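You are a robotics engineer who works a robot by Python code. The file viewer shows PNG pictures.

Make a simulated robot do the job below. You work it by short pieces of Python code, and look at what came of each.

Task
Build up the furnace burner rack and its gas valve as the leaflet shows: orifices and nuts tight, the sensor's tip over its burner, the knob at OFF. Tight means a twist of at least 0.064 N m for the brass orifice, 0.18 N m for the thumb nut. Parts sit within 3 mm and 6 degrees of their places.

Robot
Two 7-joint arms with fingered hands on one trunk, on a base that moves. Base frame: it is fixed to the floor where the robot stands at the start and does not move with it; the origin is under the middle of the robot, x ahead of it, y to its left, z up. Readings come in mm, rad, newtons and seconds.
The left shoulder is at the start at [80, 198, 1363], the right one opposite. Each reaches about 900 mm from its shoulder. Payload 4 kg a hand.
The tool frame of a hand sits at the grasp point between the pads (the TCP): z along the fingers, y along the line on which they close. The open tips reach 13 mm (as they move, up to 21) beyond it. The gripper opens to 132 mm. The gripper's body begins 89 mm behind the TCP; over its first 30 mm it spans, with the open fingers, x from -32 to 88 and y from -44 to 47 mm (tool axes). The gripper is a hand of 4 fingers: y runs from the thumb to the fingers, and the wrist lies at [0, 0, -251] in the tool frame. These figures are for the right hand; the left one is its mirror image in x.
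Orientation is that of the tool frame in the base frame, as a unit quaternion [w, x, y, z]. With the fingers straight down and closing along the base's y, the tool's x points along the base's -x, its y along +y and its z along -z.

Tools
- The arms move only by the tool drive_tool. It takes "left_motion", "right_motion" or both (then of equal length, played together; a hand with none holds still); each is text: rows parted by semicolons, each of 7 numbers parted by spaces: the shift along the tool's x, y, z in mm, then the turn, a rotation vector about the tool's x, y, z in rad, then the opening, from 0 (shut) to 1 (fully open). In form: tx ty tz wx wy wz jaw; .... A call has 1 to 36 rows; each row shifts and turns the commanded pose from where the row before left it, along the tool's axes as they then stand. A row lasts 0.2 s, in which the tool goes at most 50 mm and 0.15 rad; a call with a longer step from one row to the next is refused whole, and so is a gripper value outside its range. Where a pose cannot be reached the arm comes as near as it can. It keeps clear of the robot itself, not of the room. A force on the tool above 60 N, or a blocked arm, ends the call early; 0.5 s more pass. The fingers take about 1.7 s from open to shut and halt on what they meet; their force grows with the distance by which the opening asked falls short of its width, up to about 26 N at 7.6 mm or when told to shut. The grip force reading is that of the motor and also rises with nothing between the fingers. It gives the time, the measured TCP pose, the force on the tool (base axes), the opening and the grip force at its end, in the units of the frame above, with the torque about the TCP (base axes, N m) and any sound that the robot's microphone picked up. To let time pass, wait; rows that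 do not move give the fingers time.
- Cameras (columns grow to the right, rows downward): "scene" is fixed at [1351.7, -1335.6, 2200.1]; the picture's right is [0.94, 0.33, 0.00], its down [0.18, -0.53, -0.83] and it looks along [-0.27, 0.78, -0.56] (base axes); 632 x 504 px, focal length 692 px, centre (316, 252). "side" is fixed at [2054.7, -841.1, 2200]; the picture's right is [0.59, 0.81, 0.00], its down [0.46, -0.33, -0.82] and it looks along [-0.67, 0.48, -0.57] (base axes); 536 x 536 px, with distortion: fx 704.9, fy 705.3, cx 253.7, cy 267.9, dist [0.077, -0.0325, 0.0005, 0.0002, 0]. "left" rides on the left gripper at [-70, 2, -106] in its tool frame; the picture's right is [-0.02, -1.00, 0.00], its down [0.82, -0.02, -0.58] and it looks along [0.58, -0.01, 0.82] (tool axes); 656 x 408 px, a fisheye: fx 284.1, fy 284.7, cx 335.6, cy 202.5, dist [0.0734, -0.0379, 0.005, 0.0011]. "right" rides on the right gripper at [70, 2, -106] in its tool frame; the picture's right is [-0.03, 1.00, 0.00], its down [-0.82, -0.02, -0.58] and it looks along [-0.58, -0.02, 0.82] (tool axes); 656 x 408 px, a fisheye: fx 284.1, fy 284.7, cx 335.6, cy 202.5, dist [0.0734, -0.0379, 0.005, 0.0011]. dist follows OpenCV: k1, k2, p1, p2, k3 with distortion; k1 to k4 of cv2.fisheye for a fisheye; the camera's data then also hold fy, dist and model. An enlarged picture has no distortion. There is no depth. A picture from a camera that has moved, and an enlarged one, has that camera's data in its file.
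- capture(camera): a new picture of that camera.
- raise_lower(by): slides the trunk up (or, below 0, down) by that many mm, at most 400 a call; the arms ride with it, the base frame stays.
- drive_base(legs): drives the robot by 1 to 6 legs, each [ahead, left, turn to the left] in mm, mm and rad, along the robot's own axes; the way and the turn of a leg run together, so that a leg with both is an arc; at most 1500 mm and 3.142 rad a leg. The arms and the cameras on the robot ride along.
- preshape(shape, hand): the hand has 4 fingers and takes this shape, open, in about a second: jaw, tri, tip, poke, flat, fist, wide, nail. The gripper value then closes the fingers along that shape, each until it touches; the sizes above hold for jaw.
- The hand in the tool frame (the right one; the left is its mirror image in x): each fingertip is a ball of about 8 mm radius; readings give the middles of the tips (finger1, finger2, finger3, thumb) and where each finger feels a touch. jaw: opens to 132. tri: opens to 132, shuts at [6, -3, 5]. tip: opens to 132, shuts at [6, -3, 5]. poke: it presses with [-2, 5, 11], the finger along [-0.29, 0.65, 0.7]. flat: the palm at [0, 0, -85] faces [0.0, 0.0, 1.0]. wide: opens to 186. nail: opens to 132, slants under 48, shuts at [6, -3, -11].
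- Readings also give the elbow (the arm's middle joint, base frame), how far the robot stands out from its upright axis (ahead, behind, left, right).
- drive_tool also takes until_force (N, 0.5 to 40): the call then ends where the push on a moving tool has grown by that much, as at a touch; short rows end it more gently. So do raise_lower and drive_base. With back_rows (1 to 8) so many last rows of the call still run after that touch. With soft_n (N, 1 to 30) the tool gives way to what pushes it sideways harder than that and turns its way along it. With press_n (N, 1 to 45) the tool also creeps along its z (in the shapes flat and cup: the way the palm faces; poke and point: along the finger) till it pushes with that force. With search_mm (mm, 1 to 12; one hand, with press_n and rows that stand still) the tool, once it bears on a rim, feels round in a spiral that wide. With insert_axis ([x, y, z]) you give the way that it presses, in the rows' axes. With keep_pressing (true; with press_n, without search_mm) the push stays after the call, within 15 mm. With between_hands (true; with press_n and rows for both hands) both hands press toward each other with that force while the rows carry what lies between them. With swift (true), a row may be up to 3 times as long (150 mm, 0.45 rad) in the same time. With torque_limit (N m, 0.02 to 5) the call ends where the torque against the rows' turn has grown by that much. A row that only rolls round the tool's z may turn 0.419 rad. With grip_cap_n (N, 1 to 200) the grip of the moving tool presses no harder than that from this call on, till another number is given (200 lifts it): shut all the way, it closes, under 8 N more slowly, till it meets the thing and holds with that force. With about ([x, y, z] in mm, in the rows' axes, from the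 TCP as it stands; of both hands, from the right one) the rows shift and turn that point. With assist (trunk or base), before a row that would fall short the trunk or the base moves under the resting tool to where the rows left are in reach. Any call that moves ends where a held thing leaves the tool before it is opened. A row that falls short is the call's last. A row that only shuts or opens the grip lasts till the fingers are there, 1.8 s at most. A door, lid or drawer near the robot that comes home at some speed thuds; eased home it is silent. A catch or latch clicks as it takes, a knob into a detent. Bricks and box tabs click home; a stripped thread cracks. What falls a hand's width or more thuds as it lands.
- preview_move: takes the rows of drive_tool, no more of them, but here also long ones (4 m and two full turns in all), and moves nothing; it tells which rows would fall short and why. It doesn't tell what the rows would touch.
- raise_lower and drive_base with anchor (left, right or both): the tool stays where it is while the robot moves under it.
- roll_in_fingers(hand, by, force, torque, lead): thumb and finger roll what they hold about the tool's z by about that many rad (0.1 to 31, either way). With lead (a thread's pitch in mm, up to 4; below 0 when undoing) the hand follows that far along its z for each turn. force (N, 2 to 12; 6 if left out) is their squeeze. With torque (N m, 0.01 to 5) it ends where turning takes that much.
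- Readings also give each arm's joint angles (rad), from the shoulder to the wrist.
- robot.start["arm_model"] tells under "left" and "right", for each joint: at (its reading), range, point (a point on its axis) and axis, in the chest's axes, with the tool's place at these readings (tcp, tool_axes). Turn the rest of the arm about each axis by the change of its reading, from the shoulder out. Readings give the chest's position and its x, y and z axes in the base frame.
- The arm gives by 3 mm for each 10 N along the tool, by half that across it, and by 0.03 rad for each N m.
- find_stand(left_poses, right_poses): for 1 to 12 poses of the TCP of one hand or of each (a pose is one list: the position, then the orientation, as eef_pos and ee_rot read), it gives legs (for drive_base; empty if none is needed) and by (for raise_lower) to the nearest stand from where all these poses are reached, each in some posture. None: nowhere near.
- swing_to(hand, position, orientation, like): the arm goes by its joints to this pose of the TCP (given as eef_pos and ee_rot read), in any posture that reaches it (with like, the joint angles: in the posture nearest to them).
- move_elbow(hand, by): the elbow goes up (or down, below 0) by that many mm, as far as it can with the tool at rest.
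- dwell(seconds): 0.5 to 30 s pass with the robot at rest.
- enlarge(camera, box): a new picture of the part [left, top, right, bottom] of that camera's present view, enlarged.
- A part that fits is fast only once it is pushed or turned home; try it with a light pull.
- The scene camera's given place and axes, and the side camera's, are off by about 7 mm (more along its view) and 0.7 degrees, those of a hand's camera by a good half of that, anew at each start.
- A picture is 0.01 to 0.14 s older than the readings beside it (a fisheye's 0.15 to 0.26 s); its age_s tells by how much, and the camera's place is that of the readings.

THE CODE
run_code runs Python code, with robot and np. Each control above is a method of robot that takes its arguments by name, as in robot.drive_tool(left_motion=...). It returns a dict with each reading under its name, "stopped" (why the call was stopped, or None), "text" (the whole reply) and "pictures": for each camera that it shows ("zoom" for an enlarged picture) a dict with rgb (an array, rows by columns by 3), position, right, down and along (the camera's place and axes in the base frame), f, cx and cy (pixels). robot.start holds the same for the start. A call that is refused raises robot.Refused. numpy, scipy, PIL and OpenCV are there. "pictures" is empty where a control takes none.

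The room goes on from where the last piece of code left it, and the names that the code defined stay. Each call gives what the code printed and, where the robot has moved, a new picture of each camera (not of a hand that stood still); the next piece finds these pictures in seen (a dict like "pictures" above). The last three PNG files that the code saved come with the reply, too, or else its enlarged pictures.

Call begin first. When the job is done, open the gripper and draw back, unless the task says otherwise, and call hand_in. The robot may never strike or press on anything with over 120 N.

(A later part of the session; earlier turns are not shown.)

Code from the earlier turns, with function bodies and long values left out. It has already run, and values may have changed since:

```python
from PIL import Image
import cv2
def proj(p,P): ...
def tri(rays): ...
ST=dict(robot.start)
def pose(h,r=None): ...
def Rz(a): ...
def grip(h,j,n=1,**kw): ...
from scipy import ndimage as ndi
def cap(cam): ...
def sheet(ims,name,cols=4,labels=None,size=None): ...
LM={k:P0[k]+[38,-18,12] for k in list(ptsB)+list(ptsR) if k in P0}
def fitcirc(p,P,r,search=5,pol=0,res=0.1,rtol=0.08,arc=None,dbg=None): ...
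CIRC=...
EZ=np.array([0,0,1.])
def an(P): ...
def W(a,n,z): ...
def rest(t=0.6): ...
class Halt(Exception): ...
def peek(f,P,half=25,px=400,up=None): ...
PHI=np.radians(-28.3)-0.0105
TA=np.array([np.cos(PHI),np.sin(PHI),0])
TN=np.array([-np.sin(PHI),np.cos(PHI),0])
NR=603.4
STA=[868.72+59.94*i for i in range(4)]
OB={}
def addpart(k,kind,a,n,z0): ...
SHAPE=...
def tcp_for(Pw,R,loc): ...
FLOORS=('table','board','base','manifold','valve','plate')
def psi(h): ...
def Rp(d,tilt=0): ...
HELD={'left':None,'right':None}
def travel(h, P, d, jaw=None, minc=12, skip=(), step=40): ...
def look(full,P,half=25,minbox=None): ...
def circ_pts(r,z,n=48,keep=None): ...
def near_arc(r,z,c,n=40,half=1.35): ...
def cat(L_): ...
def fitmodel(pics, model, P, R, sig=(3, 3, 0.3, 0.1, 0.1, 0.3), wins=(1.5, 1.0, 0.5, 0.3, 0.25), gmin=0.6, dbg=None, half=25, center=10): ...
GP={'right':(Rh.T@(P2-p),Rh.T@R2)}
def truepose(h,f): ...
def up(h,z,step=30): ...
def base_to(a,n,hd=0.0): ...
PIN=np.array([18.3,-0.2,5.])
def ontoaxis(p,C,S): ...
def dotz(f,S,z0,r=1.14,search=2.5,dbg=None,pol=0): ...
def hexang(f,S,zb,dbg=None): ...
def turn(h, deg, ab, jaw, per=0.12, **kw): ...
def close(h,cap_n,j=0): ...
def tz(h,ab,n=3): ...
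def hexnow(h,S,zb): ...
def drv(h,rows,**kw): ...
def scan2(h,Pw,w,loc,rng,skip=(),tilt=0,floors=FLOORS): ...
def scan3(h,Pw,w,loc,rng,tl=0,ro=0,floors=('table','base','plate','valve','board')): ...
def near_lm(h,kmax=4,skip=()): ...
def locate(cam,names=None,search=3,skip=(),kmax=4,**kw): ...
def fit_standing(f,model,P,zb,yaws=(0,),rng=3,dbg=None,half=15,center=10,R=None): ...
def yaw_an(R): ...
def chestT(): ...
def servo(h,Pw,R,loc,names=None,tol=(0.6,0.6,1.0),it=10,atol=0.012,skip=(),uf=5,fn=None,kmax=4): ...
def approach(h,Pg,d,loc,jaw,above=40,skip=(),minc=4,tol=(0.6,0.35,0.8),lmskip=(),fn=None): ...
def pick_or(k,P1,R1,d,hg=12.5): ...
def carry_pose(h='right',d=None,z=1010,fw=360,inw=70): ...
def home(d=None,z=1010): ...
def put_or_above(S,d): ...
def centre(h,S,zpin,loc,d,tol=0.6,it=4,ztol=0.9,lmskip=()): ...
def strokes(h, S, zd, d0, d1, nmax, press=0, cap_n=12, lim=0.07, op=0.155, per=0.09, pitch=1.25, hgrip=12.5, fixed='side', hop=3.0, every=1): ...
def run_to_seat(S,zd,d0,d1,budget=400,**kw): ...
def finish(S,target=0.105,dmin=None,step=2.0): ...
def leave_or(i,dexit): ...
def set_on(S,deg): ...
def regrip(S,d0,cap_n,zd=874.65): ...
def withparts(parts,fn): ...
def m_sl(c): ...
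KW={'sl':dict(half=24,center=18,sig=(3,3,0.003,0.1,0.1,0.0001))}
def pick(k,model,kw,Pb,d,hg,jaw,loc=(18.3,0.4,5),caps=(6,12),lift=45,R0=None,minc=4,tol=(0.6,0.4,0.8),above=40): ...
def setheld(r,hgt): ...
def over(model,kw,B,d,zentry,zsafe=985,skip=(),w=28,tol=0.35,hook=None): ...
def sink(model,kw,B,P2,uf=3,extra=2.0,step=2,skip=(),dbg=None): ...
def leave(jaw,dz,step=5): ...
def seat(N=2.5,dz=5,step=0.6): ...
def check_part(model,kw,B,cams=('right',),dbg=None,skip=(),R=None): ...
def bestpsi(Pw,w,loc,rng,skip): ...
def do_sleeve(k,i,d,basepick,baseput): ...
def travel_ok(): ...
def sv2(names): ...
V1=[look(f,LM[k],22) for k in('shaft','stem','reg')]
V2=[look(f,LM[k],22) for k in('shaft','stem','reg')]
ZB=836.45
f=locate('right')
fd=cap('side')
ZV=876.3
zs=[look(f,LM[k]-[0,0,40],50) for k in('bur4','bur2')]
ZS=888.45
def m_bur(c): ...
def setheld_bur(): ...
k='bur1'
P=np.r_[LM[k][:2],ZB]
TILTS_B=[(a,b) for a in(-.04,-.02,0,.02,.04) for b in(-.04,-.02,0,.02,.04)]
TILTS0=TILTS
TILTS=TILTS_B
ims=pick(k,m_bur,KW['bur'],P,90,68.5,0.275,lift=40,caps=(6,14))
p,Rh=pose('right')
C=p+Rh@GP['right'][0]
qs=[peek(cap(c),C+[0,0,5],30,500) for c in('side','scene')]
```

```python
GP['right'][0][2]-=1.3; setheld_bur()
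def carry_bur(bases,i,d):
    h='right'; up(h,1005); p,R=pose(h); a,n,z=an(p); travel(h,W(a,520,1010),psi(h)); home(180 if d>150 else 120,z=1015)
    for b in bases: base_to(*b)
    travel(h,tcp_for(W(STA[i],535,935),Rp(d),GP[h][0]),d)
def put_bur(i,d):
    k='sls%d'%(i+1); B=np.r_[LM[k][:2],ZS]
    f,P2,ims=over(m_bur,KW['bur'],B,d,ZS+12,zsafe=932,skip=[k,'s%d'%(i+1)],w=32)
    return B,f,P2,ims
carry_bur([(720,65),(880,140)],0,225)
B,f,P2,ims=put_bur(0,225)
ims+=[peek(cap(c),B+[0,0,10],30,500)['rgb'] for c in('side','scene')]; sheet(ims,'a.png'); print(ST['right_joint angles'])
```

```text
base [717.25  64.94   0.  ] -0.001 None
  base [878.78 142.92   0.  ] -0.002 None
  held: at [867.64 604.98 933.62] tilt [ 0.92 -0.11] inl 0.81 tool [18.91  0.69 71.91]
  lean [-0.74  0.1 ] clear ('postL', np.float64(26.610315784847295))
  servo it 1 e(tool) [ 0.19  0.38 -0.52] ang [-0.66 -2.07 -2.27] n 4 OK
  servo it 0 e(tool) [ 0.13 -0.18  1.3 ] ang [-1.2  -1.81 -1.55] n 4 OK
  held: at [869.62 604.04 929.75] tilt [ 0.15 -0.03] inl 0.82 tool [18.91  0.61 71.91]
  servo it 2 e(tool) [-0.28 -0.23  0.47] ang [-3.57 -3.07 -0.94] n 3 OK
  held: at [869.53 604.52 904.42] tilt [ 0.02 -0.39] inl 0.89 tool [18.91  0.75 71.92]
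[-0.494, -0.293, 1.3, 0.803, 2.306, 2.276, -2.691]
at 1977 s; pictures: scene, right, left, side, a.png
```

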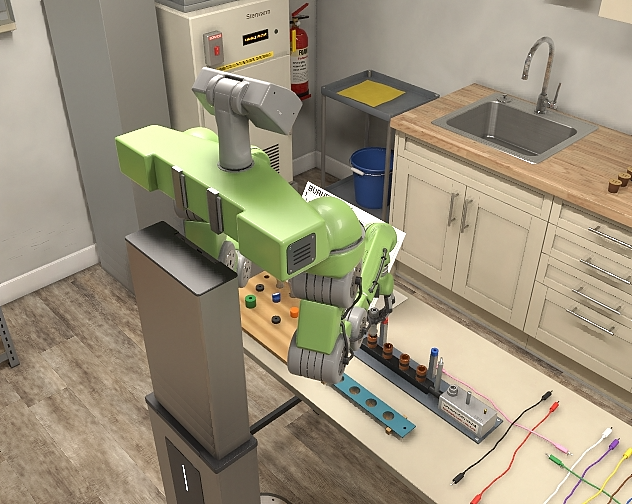

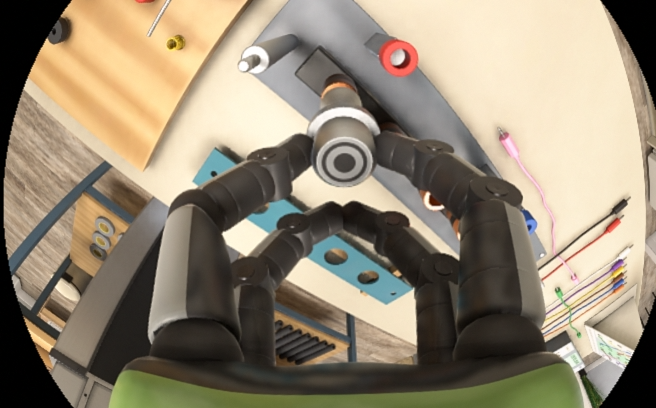

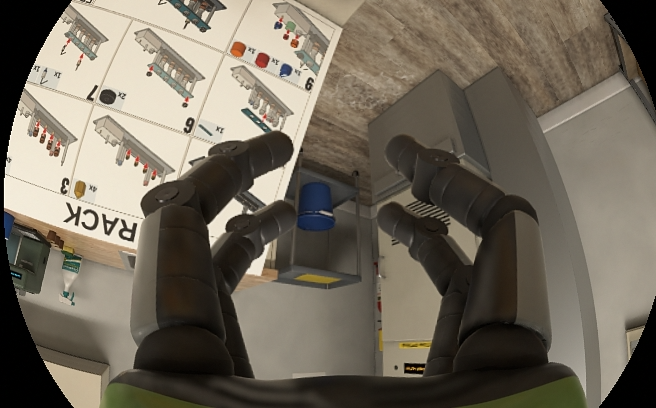

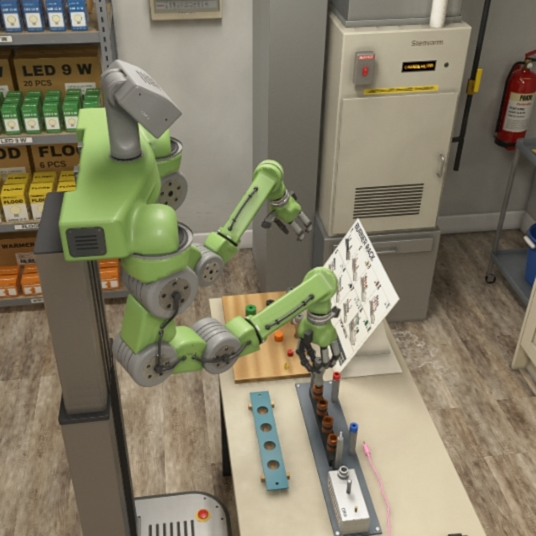

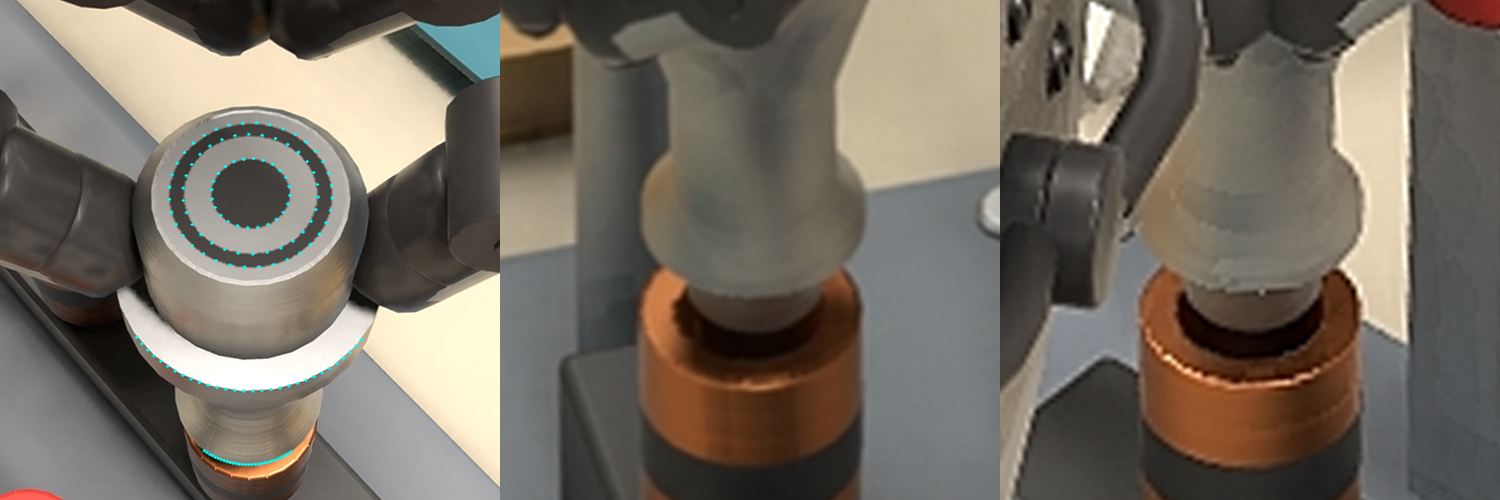

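```python
def end_bur(i,B,P2,cams=('right','side')):
    k='sls%d'%(i+1)
    f,P2=sink(m_bur,KW['bur'],B,P2,skip=[k],extra=-1.0,step=1.5,uf=2.5)
    if P2[2]-B[2]>3: raise Halt('burner stuck')
    if not seat(2.0): raise Halt('no seat')
    CIRC.pop(k); leave(0.275,50,step=3); rest(); ims=[]
    P,R=check_part(m_bur,KW['bur'],B,cams,ims); a,n,_=an(P); addpart('b%d'%(i+1),'bur',a,n,ZS)
    LM['b%d'%(i+1)]=P+R[:,2]*77.75; CIRC['b%d'%(i+1)]=(4.47,1); print('  top',an(LM['b%d'%(i+1)])); sheet(ims,'a.png',size=400)
end_bur(0,B,P2)
```

```text
held: at [869.44 603.44 889.79] tilt [ 0.21 -0.15] inl 0.84 tool [18.99  0.33 71.91]
  left to go 1.3 F [ 0.03 -0.01 -0.41]
  STOP: stopped in row 3 (right hand): the force on the tool changed by as much as was asked; the commanded pose now l
  seat True F [ 0.08  0.25 -0.33]
  part off its place by [ 0.04 -0.51  0.1 ] tilt [-0.18  0.19] inl 0.81
  top [869.27 603.82 966.3 ]
at 1988 s; pictures: scene, right, side, a.png
```

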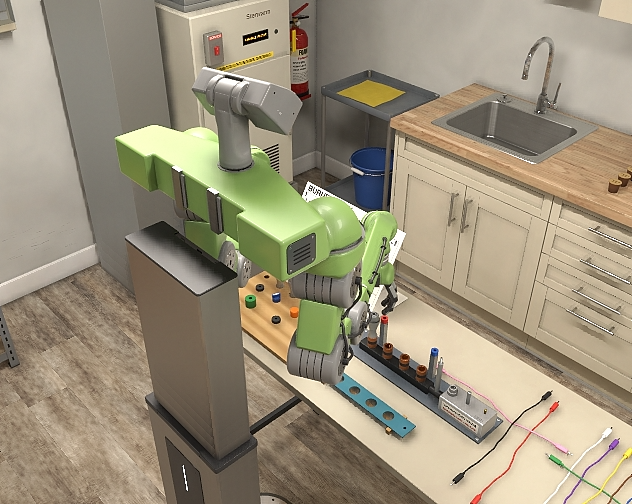

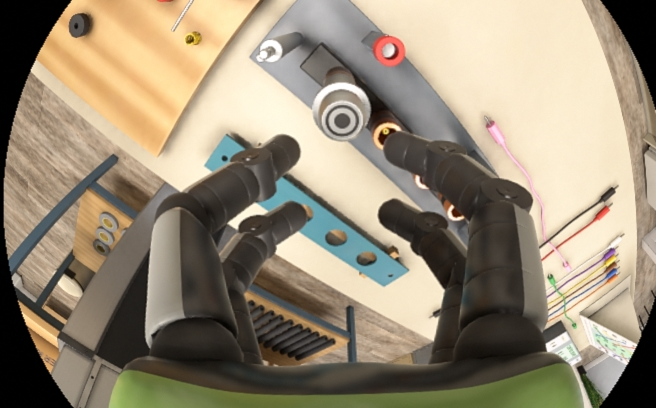

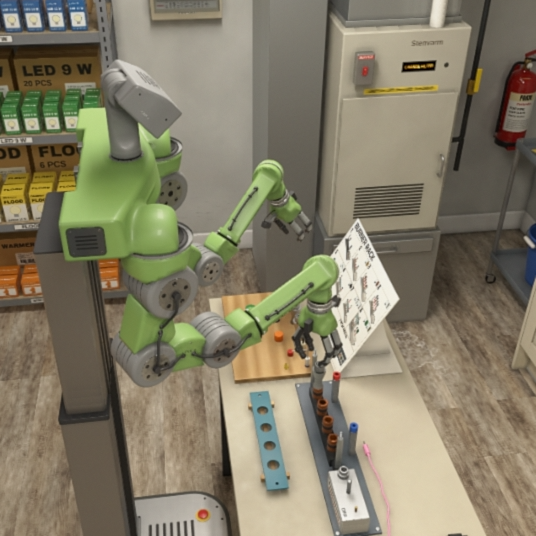

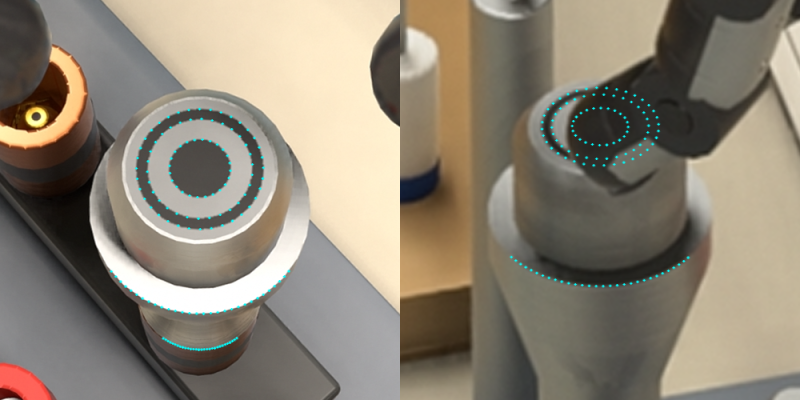

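```python
def do_bur(k,i,d,basepick,baseput):
    home(120,z=1030)
    for b in basepick: base_to(*b)
    P=np.r_[LM[k][:2],ZB]
    travel('right',tcp_for(P+[0,0,150],Rp(90),PIN),90,jaw=0.275)
    ims=pick(k,m_bur,KW['bur'],P,90,68.5,0.275,lift=40,caps=(6,14)); GP['right'][0][2]-=1.3; setheld_bur()
    carry_bur(baseput,i,d); B,f,P2,ims=put_bur(i,d); end_bur(i,B,P2,('right','scene'))
do_bur('bur2',3,125,[(720,65),(490,65)],[(720,65),(900,140)])
```

```text
base [722.08  58.47   0.  ] -0.001 None
  base [486.87  65.12   0.  ] 0.002 None
  descent clearance ('bur3', np.float64(45.789821137038786))
  servo it 1 e(tool) [0.12 0.48 0.06] ang [-2.96 -2.99  3.86] n 2 OK
  servo it 1 e(tool) [-0.23 -0.07  0.21] ang [-1.37 -3.34  2.38] n 2 OK
  before grip [18.04  0.41 73.71] inl 1.00
   force [0.4, 0.2, -0.4] | ft_torque [0.03, 0.03, 0.03] | grip_width 14.3 | gripper_force 14.4 | tcp [453.1  603.21 908.3 ] psi 89.8
   > right_mean force: [-0.08, -0.13, -0.02]
   > right_touch: [[17.3, 14.4, 5.5], -, -, [16.7, -13.3, 4.9]]
   > stops so far: 2, the hardest at 62 N
  held: at [469.69 602.73 875.58] tilt [-0.33 -0.79] inl 0.99 tool [17.84  0.39 73.71]
  travel err [ 2.56 -0.36  2.2 ]
  base [721.11  71.18   0.  ] 0.006 None
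  base [899.74 133.7    0.  ] -0.003 None
  travel err [-2.72 -1.15  1.39]
  held: at [1047.09  604.15  932.61] tilt [ 0.07 -1.15] inl 0.86 tool [18.28  0.16 72.41]
  lean [0.07 0.71] clear ('blueS', np.float64(29.688532785480938))
  servo it 2 e(tool) [-0.15 -0.01  0.47] ang [-5.45 -0.29  1.27] n 3 OK
  servo it 0 e(tool) [-0.19 -0.1   0.63] ang [-7.06 -0.16  1.91] n 3 OK
  held: at [1048.03  604.03  929.08] tilt [-0.   -0.48] inl 0.80 tool [18.34  0.09 72.41]
  servo it 4 e(tool) [-0.19  0.14 -0.33] ang [-6.25 -0.13  0.98] n 4 OK
  held: at [1047.93  604.16  903.62] tilt [-0.06 -0.45] inl 0.87 tool [18.39  0.09 72.41]
  held: at [1047.79  603.58  890.13] tilt [-0.48 -0.23] inl 0.84 tool [18.6   0.67 72.42]
  left to go 1.7 F [-0.22 -0.04 -0.43]
  STOP: stopped in row 4 (right hand): the force on the tool changed by as much as was asked; the commanded pose now l
  seat True F [-0.18 -0.2  -0.44]
  part off its place by [-0.31 -0.65 -0.05] tilt [-0.1   0.29] inl 0.94
  top [1047.36  603.66  966.15]
at 2042 s; pictures: scene, right, left, side, a.png
```

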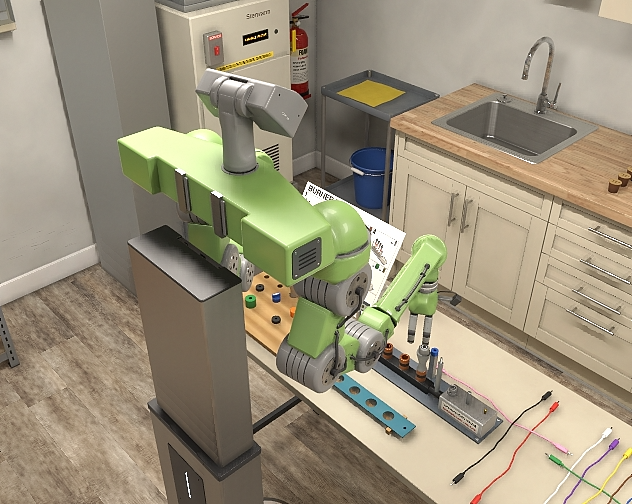

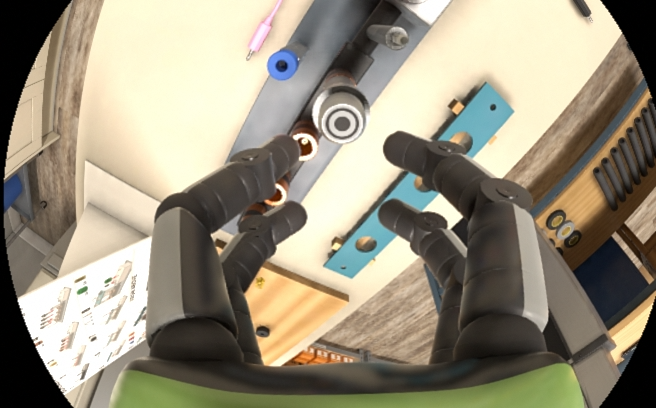

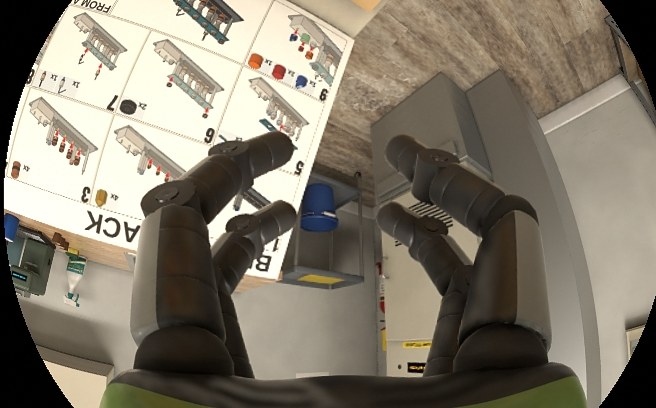

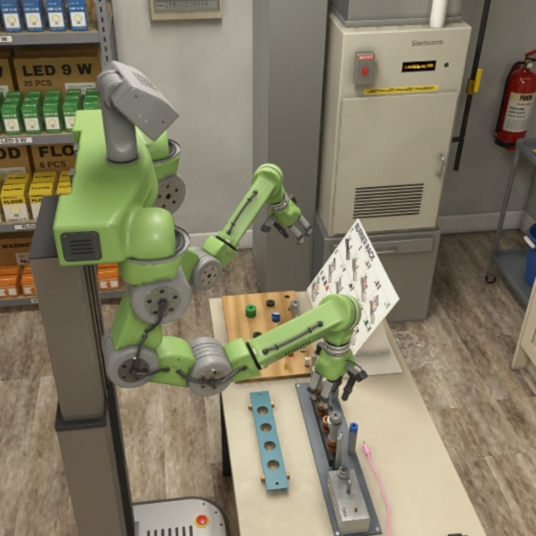

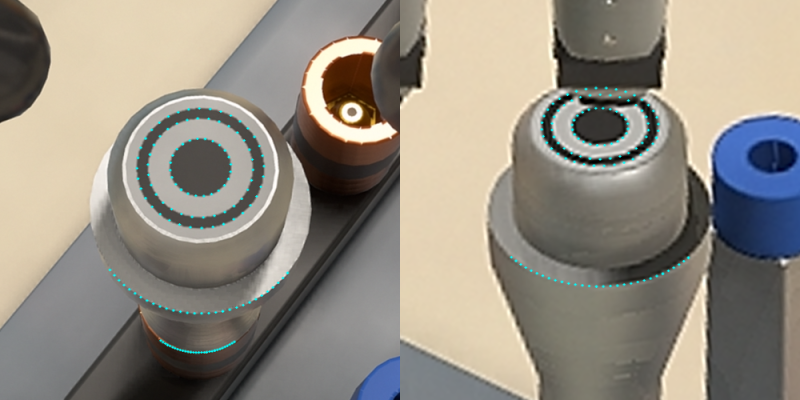

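```python
do_bur('bur3',2,90,[(720,65),(560,65)],[(720,65),(880,140)])
```

```text
base [722.23  66.89   0.  ] 0.003 None
  base [563.25  63.53   0.  ] 0.003 None
  descent clearance ('knob', np.float64(40.514593378329366))
  servo it 1 e(tool) [-0.2   0.07  0.1 ] ang [-6.68 -3.77 -5.17] n 2 OK
  servo it 1 e(tool) [ 0.25 -0.07 -0.02] ang [-2.61 -3.   -6.31] n 2 OK
  before grip [18.57  0.49 73.48] inl 1.00
   force [-0.2, 0.3, -0.3] | ft_torque [0.04, 0.03, -0.05] | grip_width 15.1 | gripper_force 13.9 | tcp [517.51 603.02 908.9 ] psi 90.4
   > right_mean force: [0.04, -0.16, -0.02]
   > right_touch: [[17.6, 16.0, 6.2], -, -, [18.8, -13.6, 4.9]]
   > stops so far: 2, the hardest at 62 N
  held: at [536.4  602.73 876.72] tilt [-0.58 -0.39] inl 0.99 tool [18.65  0.62 73.48]
  base [714.79  63.81   0.  ] -0.007 None
  base [878.73 143.01   0.  ] 0.012 None
  travel err [-4.17  0.07  1.22]
  held: at [989.1  605.23 932.12] tilt [-0.4  -0.29] inl 0.89 tool [19.39  0.58 72.19]
  lean [0.38 0.35] clear ('b4', np.float64(38.62782665498801))
  servo it 1 e(tool) [-0.02 -1.    0.31] ang [ 2.88  1.65 -0.83] n 4 OK
  servo it 0 e(tool) [-0.03 -0.44  1.21] ang [ 2.77  1.15 -1.  ] n 4 OK
  held: at [988.46 603.62 929.66] tilt [-0.03  0.08] inl 0.86 tool [19.31  0.47 72.19]
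  servo it 4 e(tool) [ 0.09 -0.3  -0.23] ang [ 2.69  1.35 -1.05] n 4 OK
  held: at [988.61 602.83 903.74] tilt [-0.1   1.14] inl 0.75 tool [19.53  1.28 72.18]
  servo it 2 e(tool) [ 0.11 -0.16  0.38] ang [ 2.57  2.95 -1.18] n 3 OK
  held: at [988.57 604.22 904.33] tilt [-0.39  0.51] inl 0.83 tool [19.72  0.85 72.19]
  held: at [988.24 604.86 889.53] tilt [0.07 0.46] inl 0.91 tool [19.29  0.73 72.19]
  left to go 1.1 F [-0.21  0.05 -0.25]
  STOP: stopped in row 3 (right hand): the force on the tool changed by as much as was asked; the commanded pose now l
  seat True F [-0.03 -0.13 -0.04]
  part off its place by [-0.39  1.19 -0.01] tilt [0.2  0.04] inl 0.90
  top [988.38 605.19 966.18]
at 2095 s; pictures: scene, right, left, side, a.png
```

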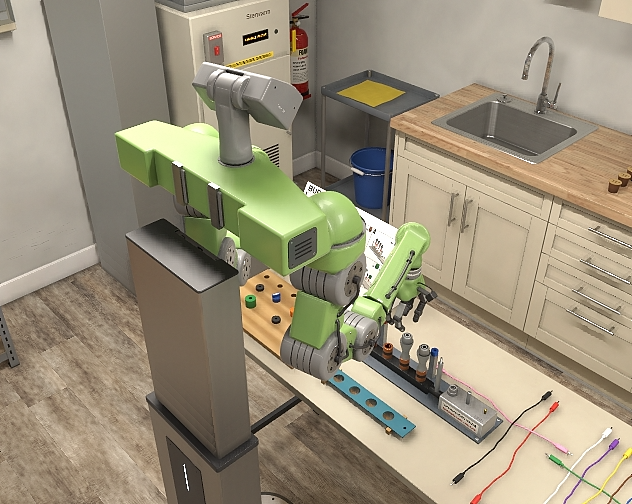

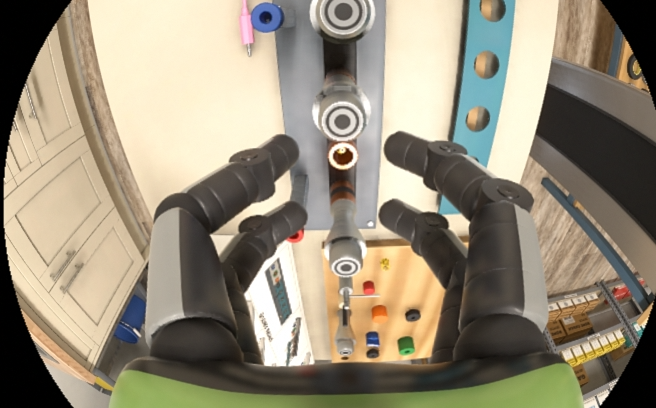

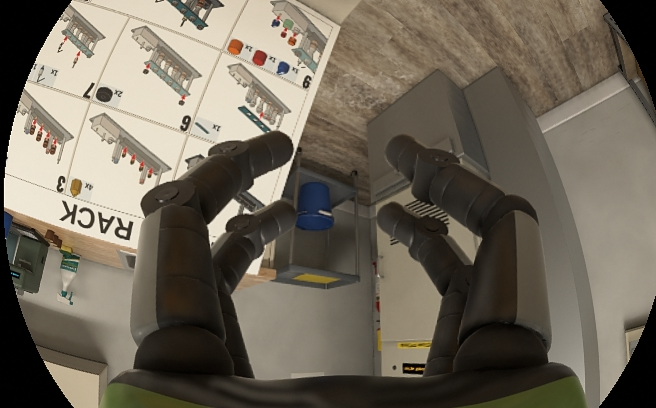

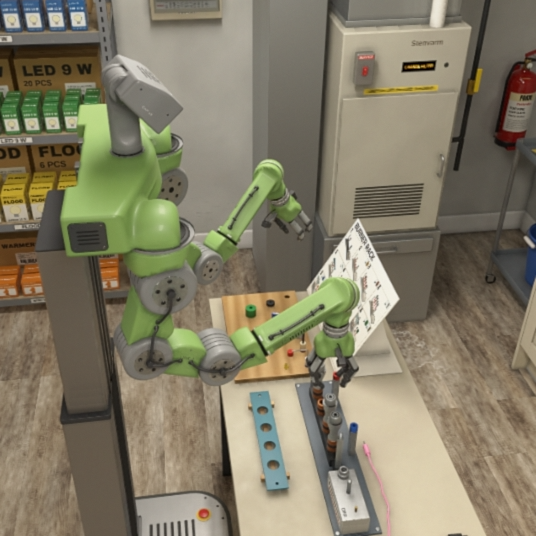

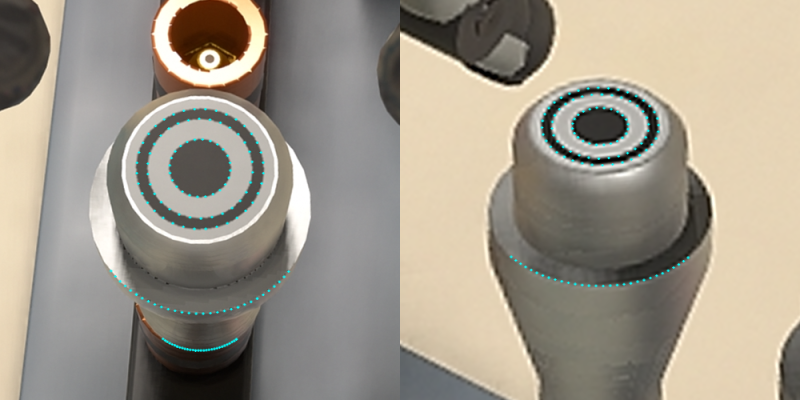

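```python
do_bur('bur4',1,90,[(715,135)],[(850,140)])
```

```text
base [716.33 136.74   0.  ] -0.009 None
  descent clearance ('orange', np.float64(45.106980114896615))
  servo it 1 e(tool) [-0.03  0.18  0.56] ang [-1.19  1.08 -0.25] n 3 OK
  servo it 1 e(tool) [0.18 0.15 0.53] ang [-1.36  0.55 -0.38] n 3 OK
  before grip [18.27  0.51 74.03] inl 0.99
   force [0.2, -0.6, -0.6] | ft_torque [0.07, 0.01, -0.04] | grip_width 15.1 | gripper_force 14.1 | tcp [584.86 604.34 909.6 ] psi 90.1
   > right_mean force: [-0.2, -0.38, -0.06]
   > right_touch: [[17.7, 15.6, 5.9], -, -, [19.2, -13.0, 4.7]]
   > stops so far: 2, the hardest at 62 N
  held: at [601.93 602.29 875.9 ] tilt [ 0.09 -0.28] inl 0.99 tool [18.21  1.14 74.03]
  base [847.9  141.75   0.  ] 0.007 None
  travel err [-3.02 -0.68  1.97]
  held: at [928.96 603.64 932.92] tilt [ 0.53 -0.46] inl 0.83 tool [18.69  1.04 72.73]
  lean [-0.41  0.13] clear ('b1', np.float64(8.047843504092963))
  servo it 0 e(tool) [-0.2   0.54  0.91] ang [-7.86 -8.68 -1.4 ] n 3 OK
  servo it 1 e(tool) [-0.07  0.09  0.82] ang [-1.65 -0.2  -0.8 ] n 3 OK
  held: at [928.85 603.48 929.27] tilt [-0.01 -0.17] inl 0.91 tool [18.74  0.95 72.73]
  servo it 2 e(tool) [ 0.18 -0.33 -0.41] ang [-0.99 -1.75 -1.76] n 4 OK
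  held: at [928.66 603.01 903.53] tilt [ 0.03 -0.15] inl 0.91 tool [18.83  0.91 72.73]
  held: at [929.35 603.12 889.49] tilt [0.17 0.05] inl 0.93 tool [18.68  0.95 72.73]
  left to go 1.0 F [-0.15  0.28 -0.45]
  STOP: stopped in row 4 (right hand): the force on the tool changed by as much as was asked; the commanded pose now l
  seat True F [-0.48 -0.06 -0.38]
  part off its place by [ 0.48 -0.04  0.03] tilt [ 0.18 -0.05] inl 0.99
  top [929.47 603.19 966.23]
at 2140 s; pictures: scene, right, left, side, a.png
```

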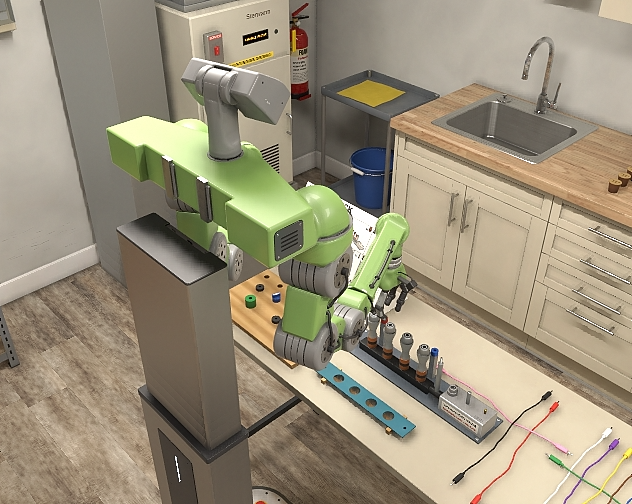

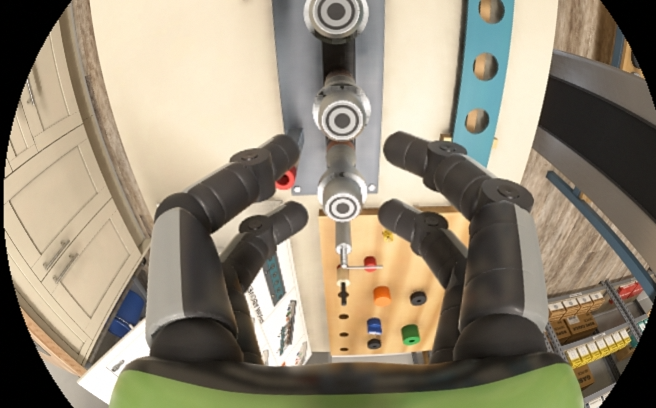

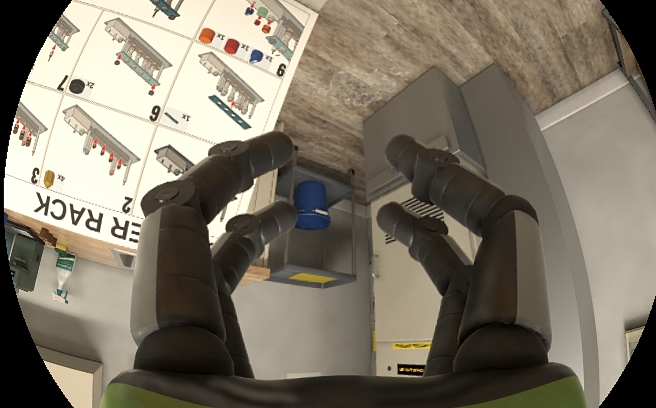

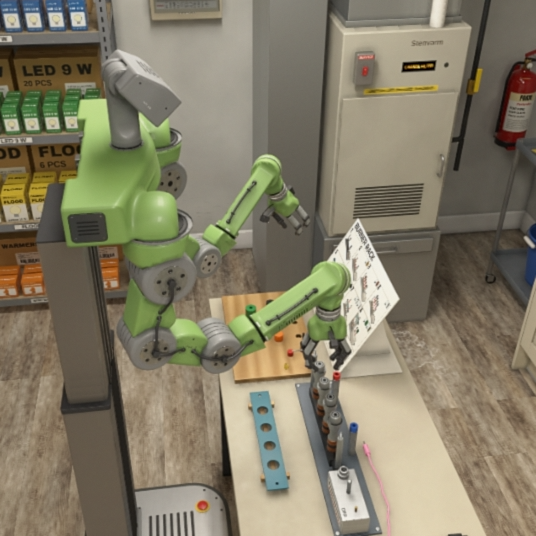

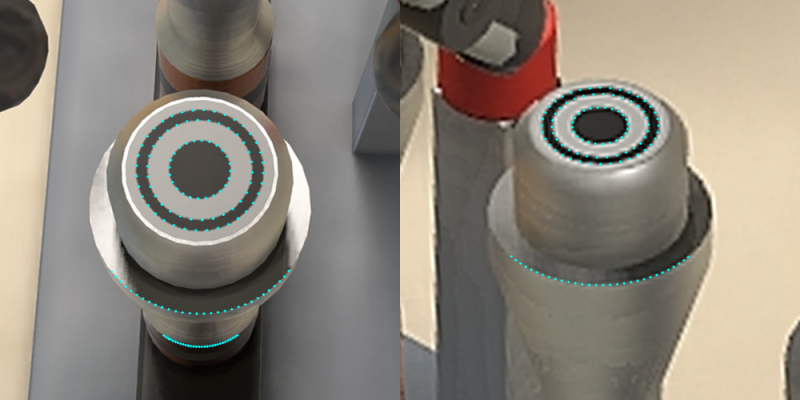

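```python
TILTS=TILTS0
RA=Rz(PHI)   # part axes along the table
PC=(LM['plL']+LM['plR'])/2; print(an(PC),np.linalg.norm(LM['plL']-LM['plR']),np.linalg.norm(LM['postL']-LM['postR']))
travel('right',W(980,455,1000),90,jaw=0.55); rest(); f=locate('right',kmax=6); fs=cap('scene'); fd=cap('side')
def edge_scan(p,P,dirn,along,half=6,L_=10):
    t=np.arange(-half,half,0.05); s=np.linspace(-L_,L_,21); X=P+t[:,None,None]*dirn+s[None,:,None]*along
    uv=proj(p,X.reshape(-1,3)).astype(np.float32); v=cv2.remap(p['rgb'],uv[:,0].reshape(len(t),-1),uv[:,1].reshape(len(t),-1),cv2.INTER_LINEAR).astype(float).mean(1)
    g=np.linalg.norm(np.gradient(ndi.gaussian_filter1d(v,2,axis=0),axis=0),axis=1); pk=[i for i in range(1,len(t)-1) if g[i]>g[i-1] and g[i]>=g[i+1] and g[i]>0.25*g.max()]
    return [(round(t[i],2),round(g[i],1)) for i in pk]
for s_ in(1,-1):
    P=PC+s_*26*TN+30*TA; print('edge',s_,edge_scan(look(f,P,15),P,s_*TN,TA))
P=PC-26*TN+60*TA; print('front face (scene)',edge_scan(look(fs,P,15),P,-EZ,TA,8))
P=PC+160*TA; print('end (side)',edge_scan(look(fd,P,15),P,-EZ,TN,8))
ims=[]
for k in('postL','postR'):
    C=np.r_[LM[k][:2],949]; pics=[look(ff,C,15) for ff in(f,fd)]; pics=[p for p in pics if p is not None]
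    P,R,inl=fitmodel(pics,lambda c:cat([near_arc(3,0,c,20,1.1)]),C,np.eye(3),sig=(.01,.01,3,1e-4,1e-4,1e-4),wins=(1.5,0.8,0.4,0.3),dbg=ims,half=14,center=0); print(k,'shoulder',P[2],inl)
ims+=[peek(fs,PC+130*TA,45,500)['rgb'],peek(fd,PC+130*TA,45,500)['rgb']]
sheet(ims,'a.png',3,size=450)
```

```text
[978.69 453.75 838.17] 289.486544423047 289.4742484152361
  locate right [-0.13  0.34  1.21  0.55  0.21 -0.28] {'b4': 0.02, 'b3': 0.04, 'plH3': 0.06, 'plH2': 0.06, 'plH1': 0.12}
edge 1 [(np.float64(-0.65), np.float64(10.1)), (np.float64(-0.2), np.float64(19.2))]
edge -1 [(np.float64(-0.45), np.float64(6.8)), (np.float64(-0.0), np.float64(17.8))]
front face (scene) [(np.float64(-1.35), np.float64(2.1)), (np.float64(-0.25), np.float64(6.8)), (np.float64(3.55), np.float64(3.2))]
end (side) [(np.float64(-0.5), np.float64(3.0)), (np.float64(3.15), np.float64(1.2))]
postL shoulder 949.3574433989783 0.35
postR shoulder 948.9863929769207 0.7
at 2142 s; pictures: scene, right, side, a.png
```

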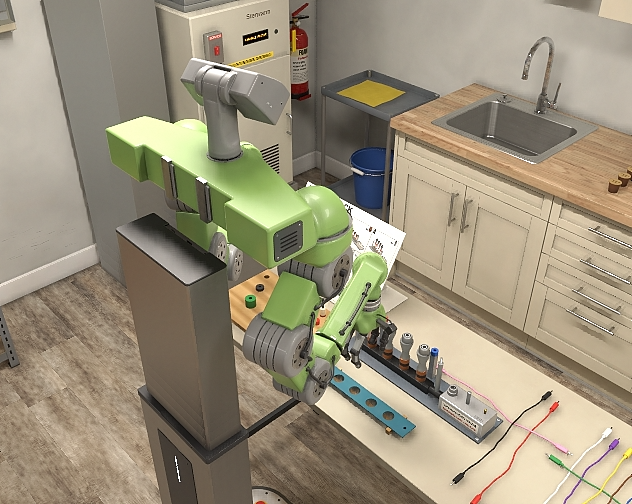

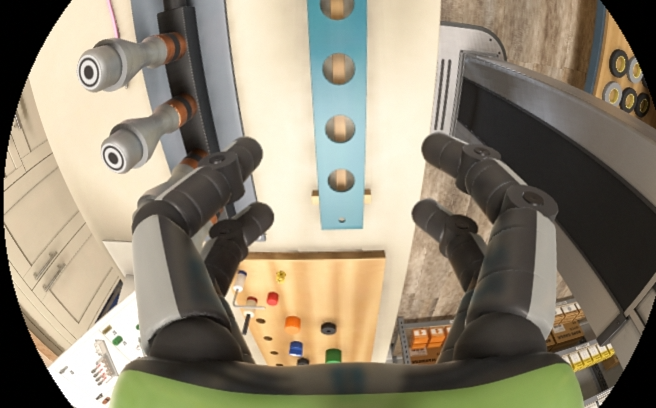

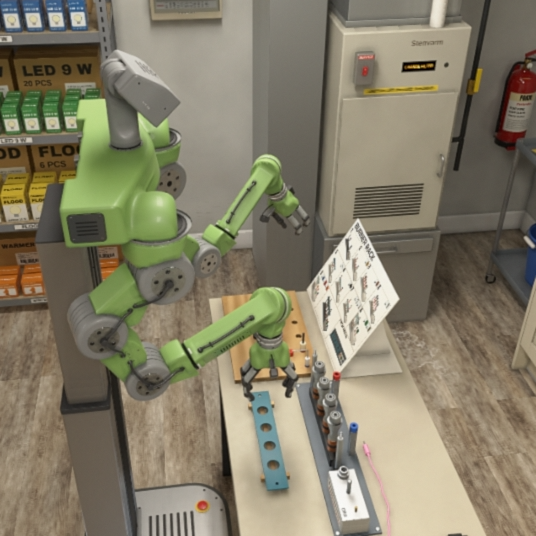

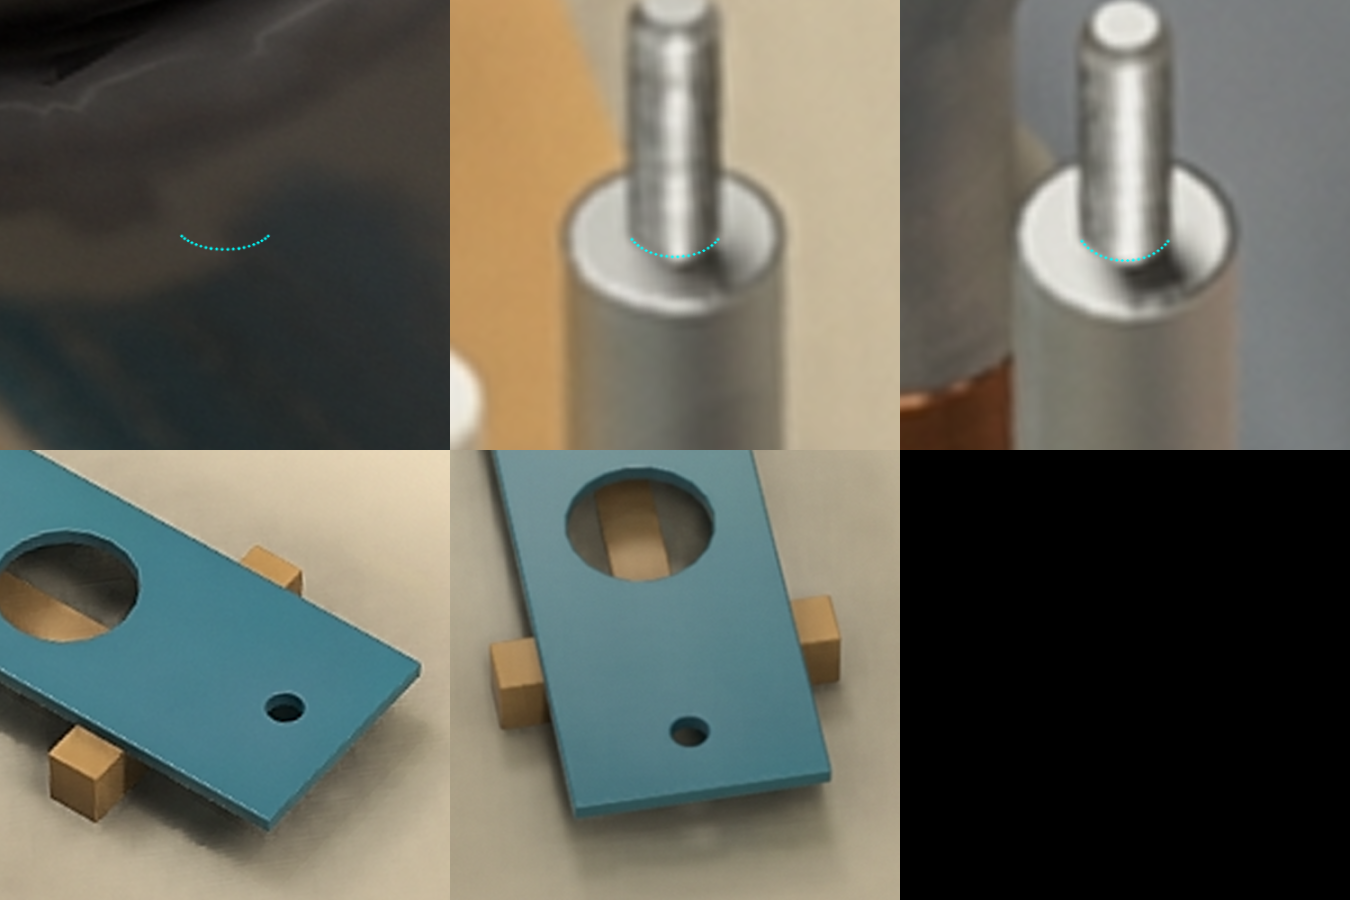

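```python
import inspect,time
print(CIRC.keys()); print(OB.keys()); print(OB['plate']); print(FLOORS)
fr=cap('right'); fs=cap('scene'); fd=cap('side')
Image.fromarray(fr['rgb']).resize((1312,816),Image.BICUBIC).save('r.png')
a=peek(fs,W(980,520,880),260,900); b=peek(fd,W(980,520,880),260,900)
sheet([a['rgb'],b['rgb']],'s.png',2)
```

```text
dict_keys(['green', 'nutA', 'nutB', 'redS', 'blueS', 'plL', 'plR', 'plH1', 'plH2', 'plH3', 'plH4', 'postL', 'postR', 'reg', 'boltFL', 'boltFR', 'boltBL', 'b1', 'b4', 'b3', 'b2'])
dict_keys(['table', 'board', 'base', 'manifold', 'valve', 'plate', 'postL', 'postR', 'redS', 'blueS', 'nutA', 'nutB', 'green', 'orange', 'red', 'spring', 'ign', 'knob', 'sen', 'reg', 'stem', 'shaft', 'o3', 'o4', 'o1', 'o2', 's4', 's1', 's2', 's3', 'b1', 'b4', 'b3', 'b2'])
[('b', 818, 1139, 427, 480, 800, 838)]
('table', 'board', 'base', 'manifold', 'valve', 'plate')
at 2142 s; pictures: r.png, s.png
```

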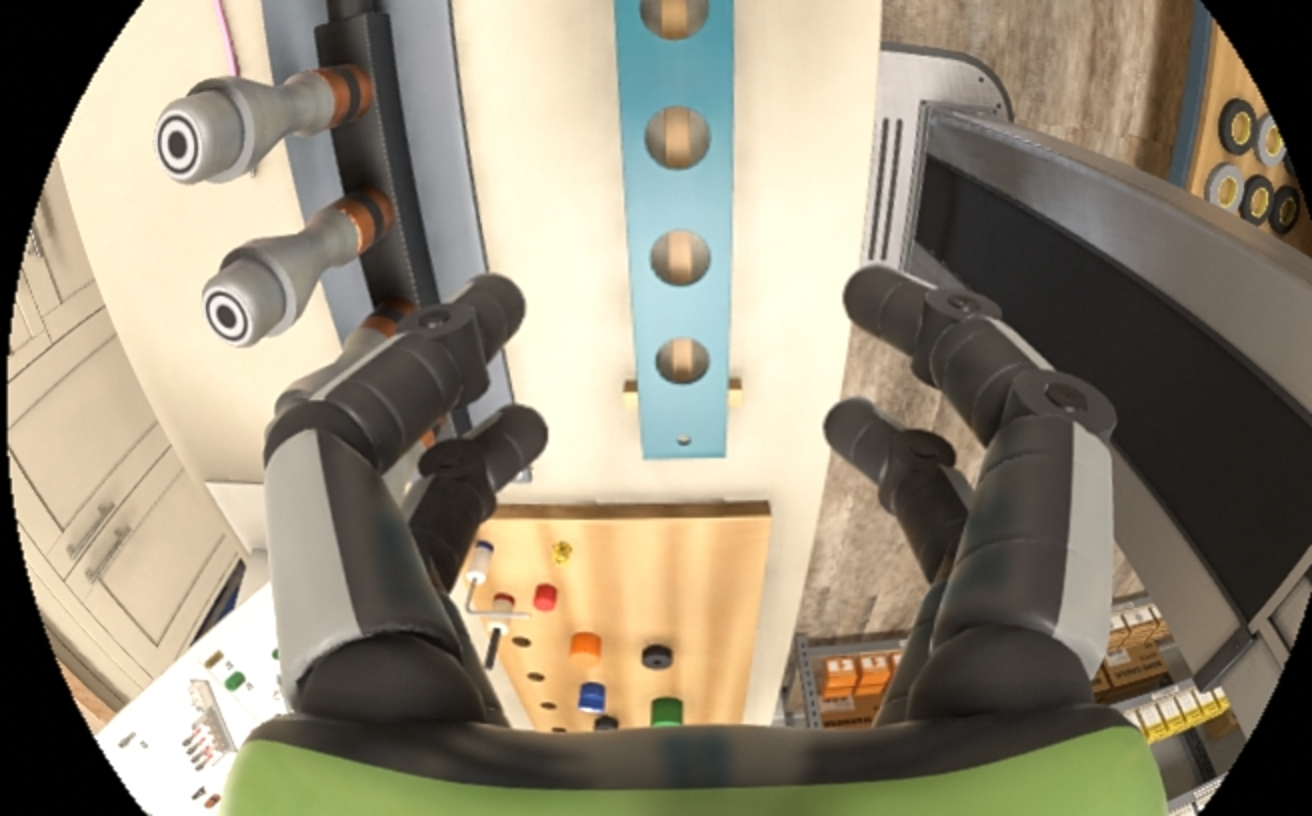

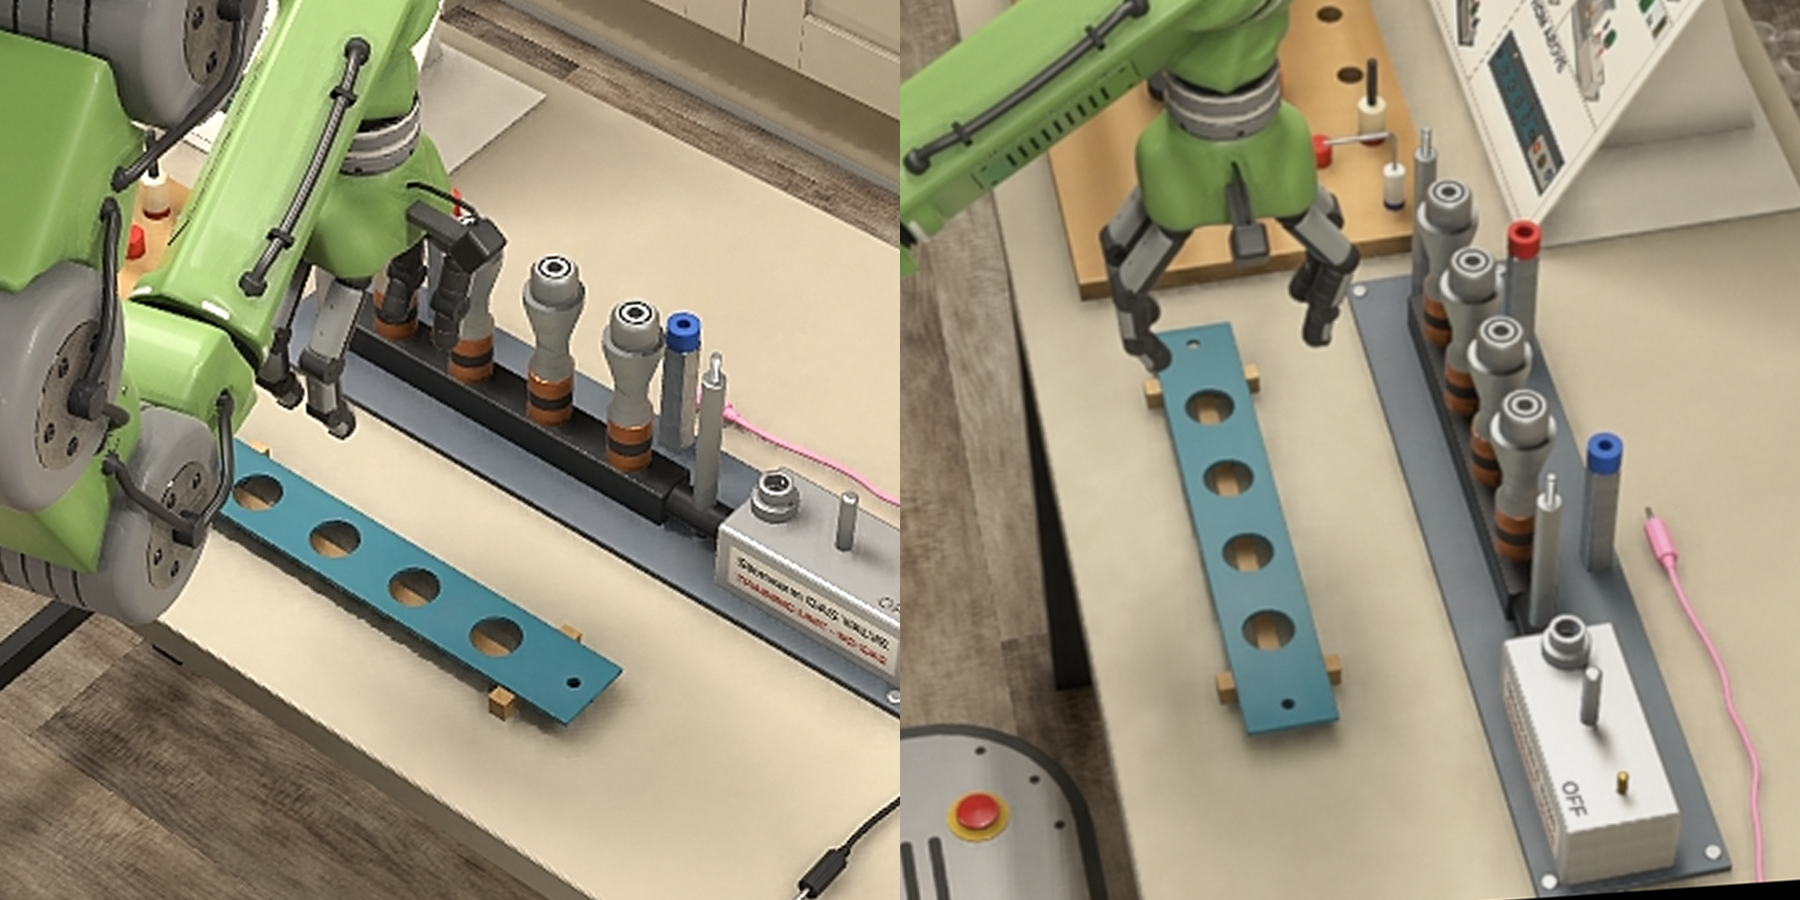

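```python
h='right'
f=locate(h,quiet=True); print(f['n'], an(truepose(h,f)[0]), an(pose(h)[0]))
PCW=W(978.69,453.75,838.2)
# profile of edges: sample along n at several a, on plane z=838.2
def edgeprof(z,P0,dirv,along,rng=5,L=8):
    s=np.arange(-rng,rng,0.05); t=np.linspace(-L,L,21)
    X=P0[None,None]+s[:,None,None]*dirv+t[None,:,None]*along
    uv=proj(z,X.reshape(-1,3)).astype(np.float32)
    im=cv2.remap(z['rgb'],uv[:,0].reshape(len(s),len(t)),uv[:,1].reshape(len(s),len(t)),cv2.INTER_CUBIC).astype(float).mean(1)
    g=np.linalg.norm(np.gradient(cv2.GaussianBlur(im,(1,0),0,sigmaY=2) if False else im,axis=0),axis=1); g=np.convolve(g,np.ones(5)/5,'same')
    pk=[i for i in range(3,len(s)-3) if g[i]==g[max(0,i-8):i+9].max() and g[i]>0.25*g.max()]
    return [(round(s[i],2),round(g[i],1)) for i in pk]
for a in(900,980,1040):
    for sg in(1,-1):
        P0=W(a,453.75+sg*26,838.2); z=look(f,P0,16)
        if z is not None: print(a,sg,edgeprof(z,P0,sg*TN,TA))
P0=W(818.7,453.75,838.2); z=look(f,P0,25); print('left end',edgeprof(z,P0,-TA,TN))
for c in('scene','side'):
    ff=cap(c); P0=W(1138.7,453.75,838.2); z=look(ff,P0,25); print(c,'right end',edgeprof(z,P0,TA,TN,8))
    for sg in(1,-1):
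        P0=W(1120,453.75+sg*26,838.2); z=look(ff,P0,25); print(c,sg,edgeprof(z,P0,sg*TN,TA,8))
    print(an(ff['position']))
ims=[peek(cap('scene'),W(1110,453,836),45,700)['rgb'],peek(cap('side'),W(1110,453,836),45,700)['rgb']]
sheet(ims,'s.png',2)
```

```text
3 [ 977.59  454.3  1000.8 ] [ 979.56  454.66 1000.3 ]
900 1 [(np.float64(-0.35), np.float64(23.8))]
900 -1 [(np.float64(0.1), np.float64(20.1))]
980 1 [(np.float64(-0.2), np.float64(24.0))]
980 -1 [(np.float64(0.05), np.float64(22.9))]
1040 1 [(np.float64(-0.2), np.float64(21.4))]
1040 -1 [(np.float64(0.1), np.float64(19.1))]
left end [(np.float64(-0.65), np.float64(12.5))]
scene right end [(np.float64(-0.25), np.float64(3.8)), (np.float64(1.35), np.float64(1.8)), (np.float64(2.85), np.float64(1.0))]
scene 1 [(np.float64(-0.1), np.float64(12.2))]
scene -1 [(np.float64(-0.9), np.float64(6.1)), (np.float64(-0.15), np.float64(11.4)), (np.float64(2.4), np.float64(4.8))]
[1820.55 -506.57 2193.08]
side right end [(np.float64(-0.4), np.float64(4.3)), (np.float64(2.55), np.float64(1.8))]
side 1 [(np.float64(-0.3), np.float64(3.8)), (np.float64(6.6), np.float64(2.7))]
side -1 [(np.float64(-0.8), np.float64(3.5)), (np.float64(0.2), np.float64(6.8)), (np.float64(1.95), np.float64(1.9))]
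[2195.37  253.98 2199.57]
at 2142 s; pictures: s.png
```

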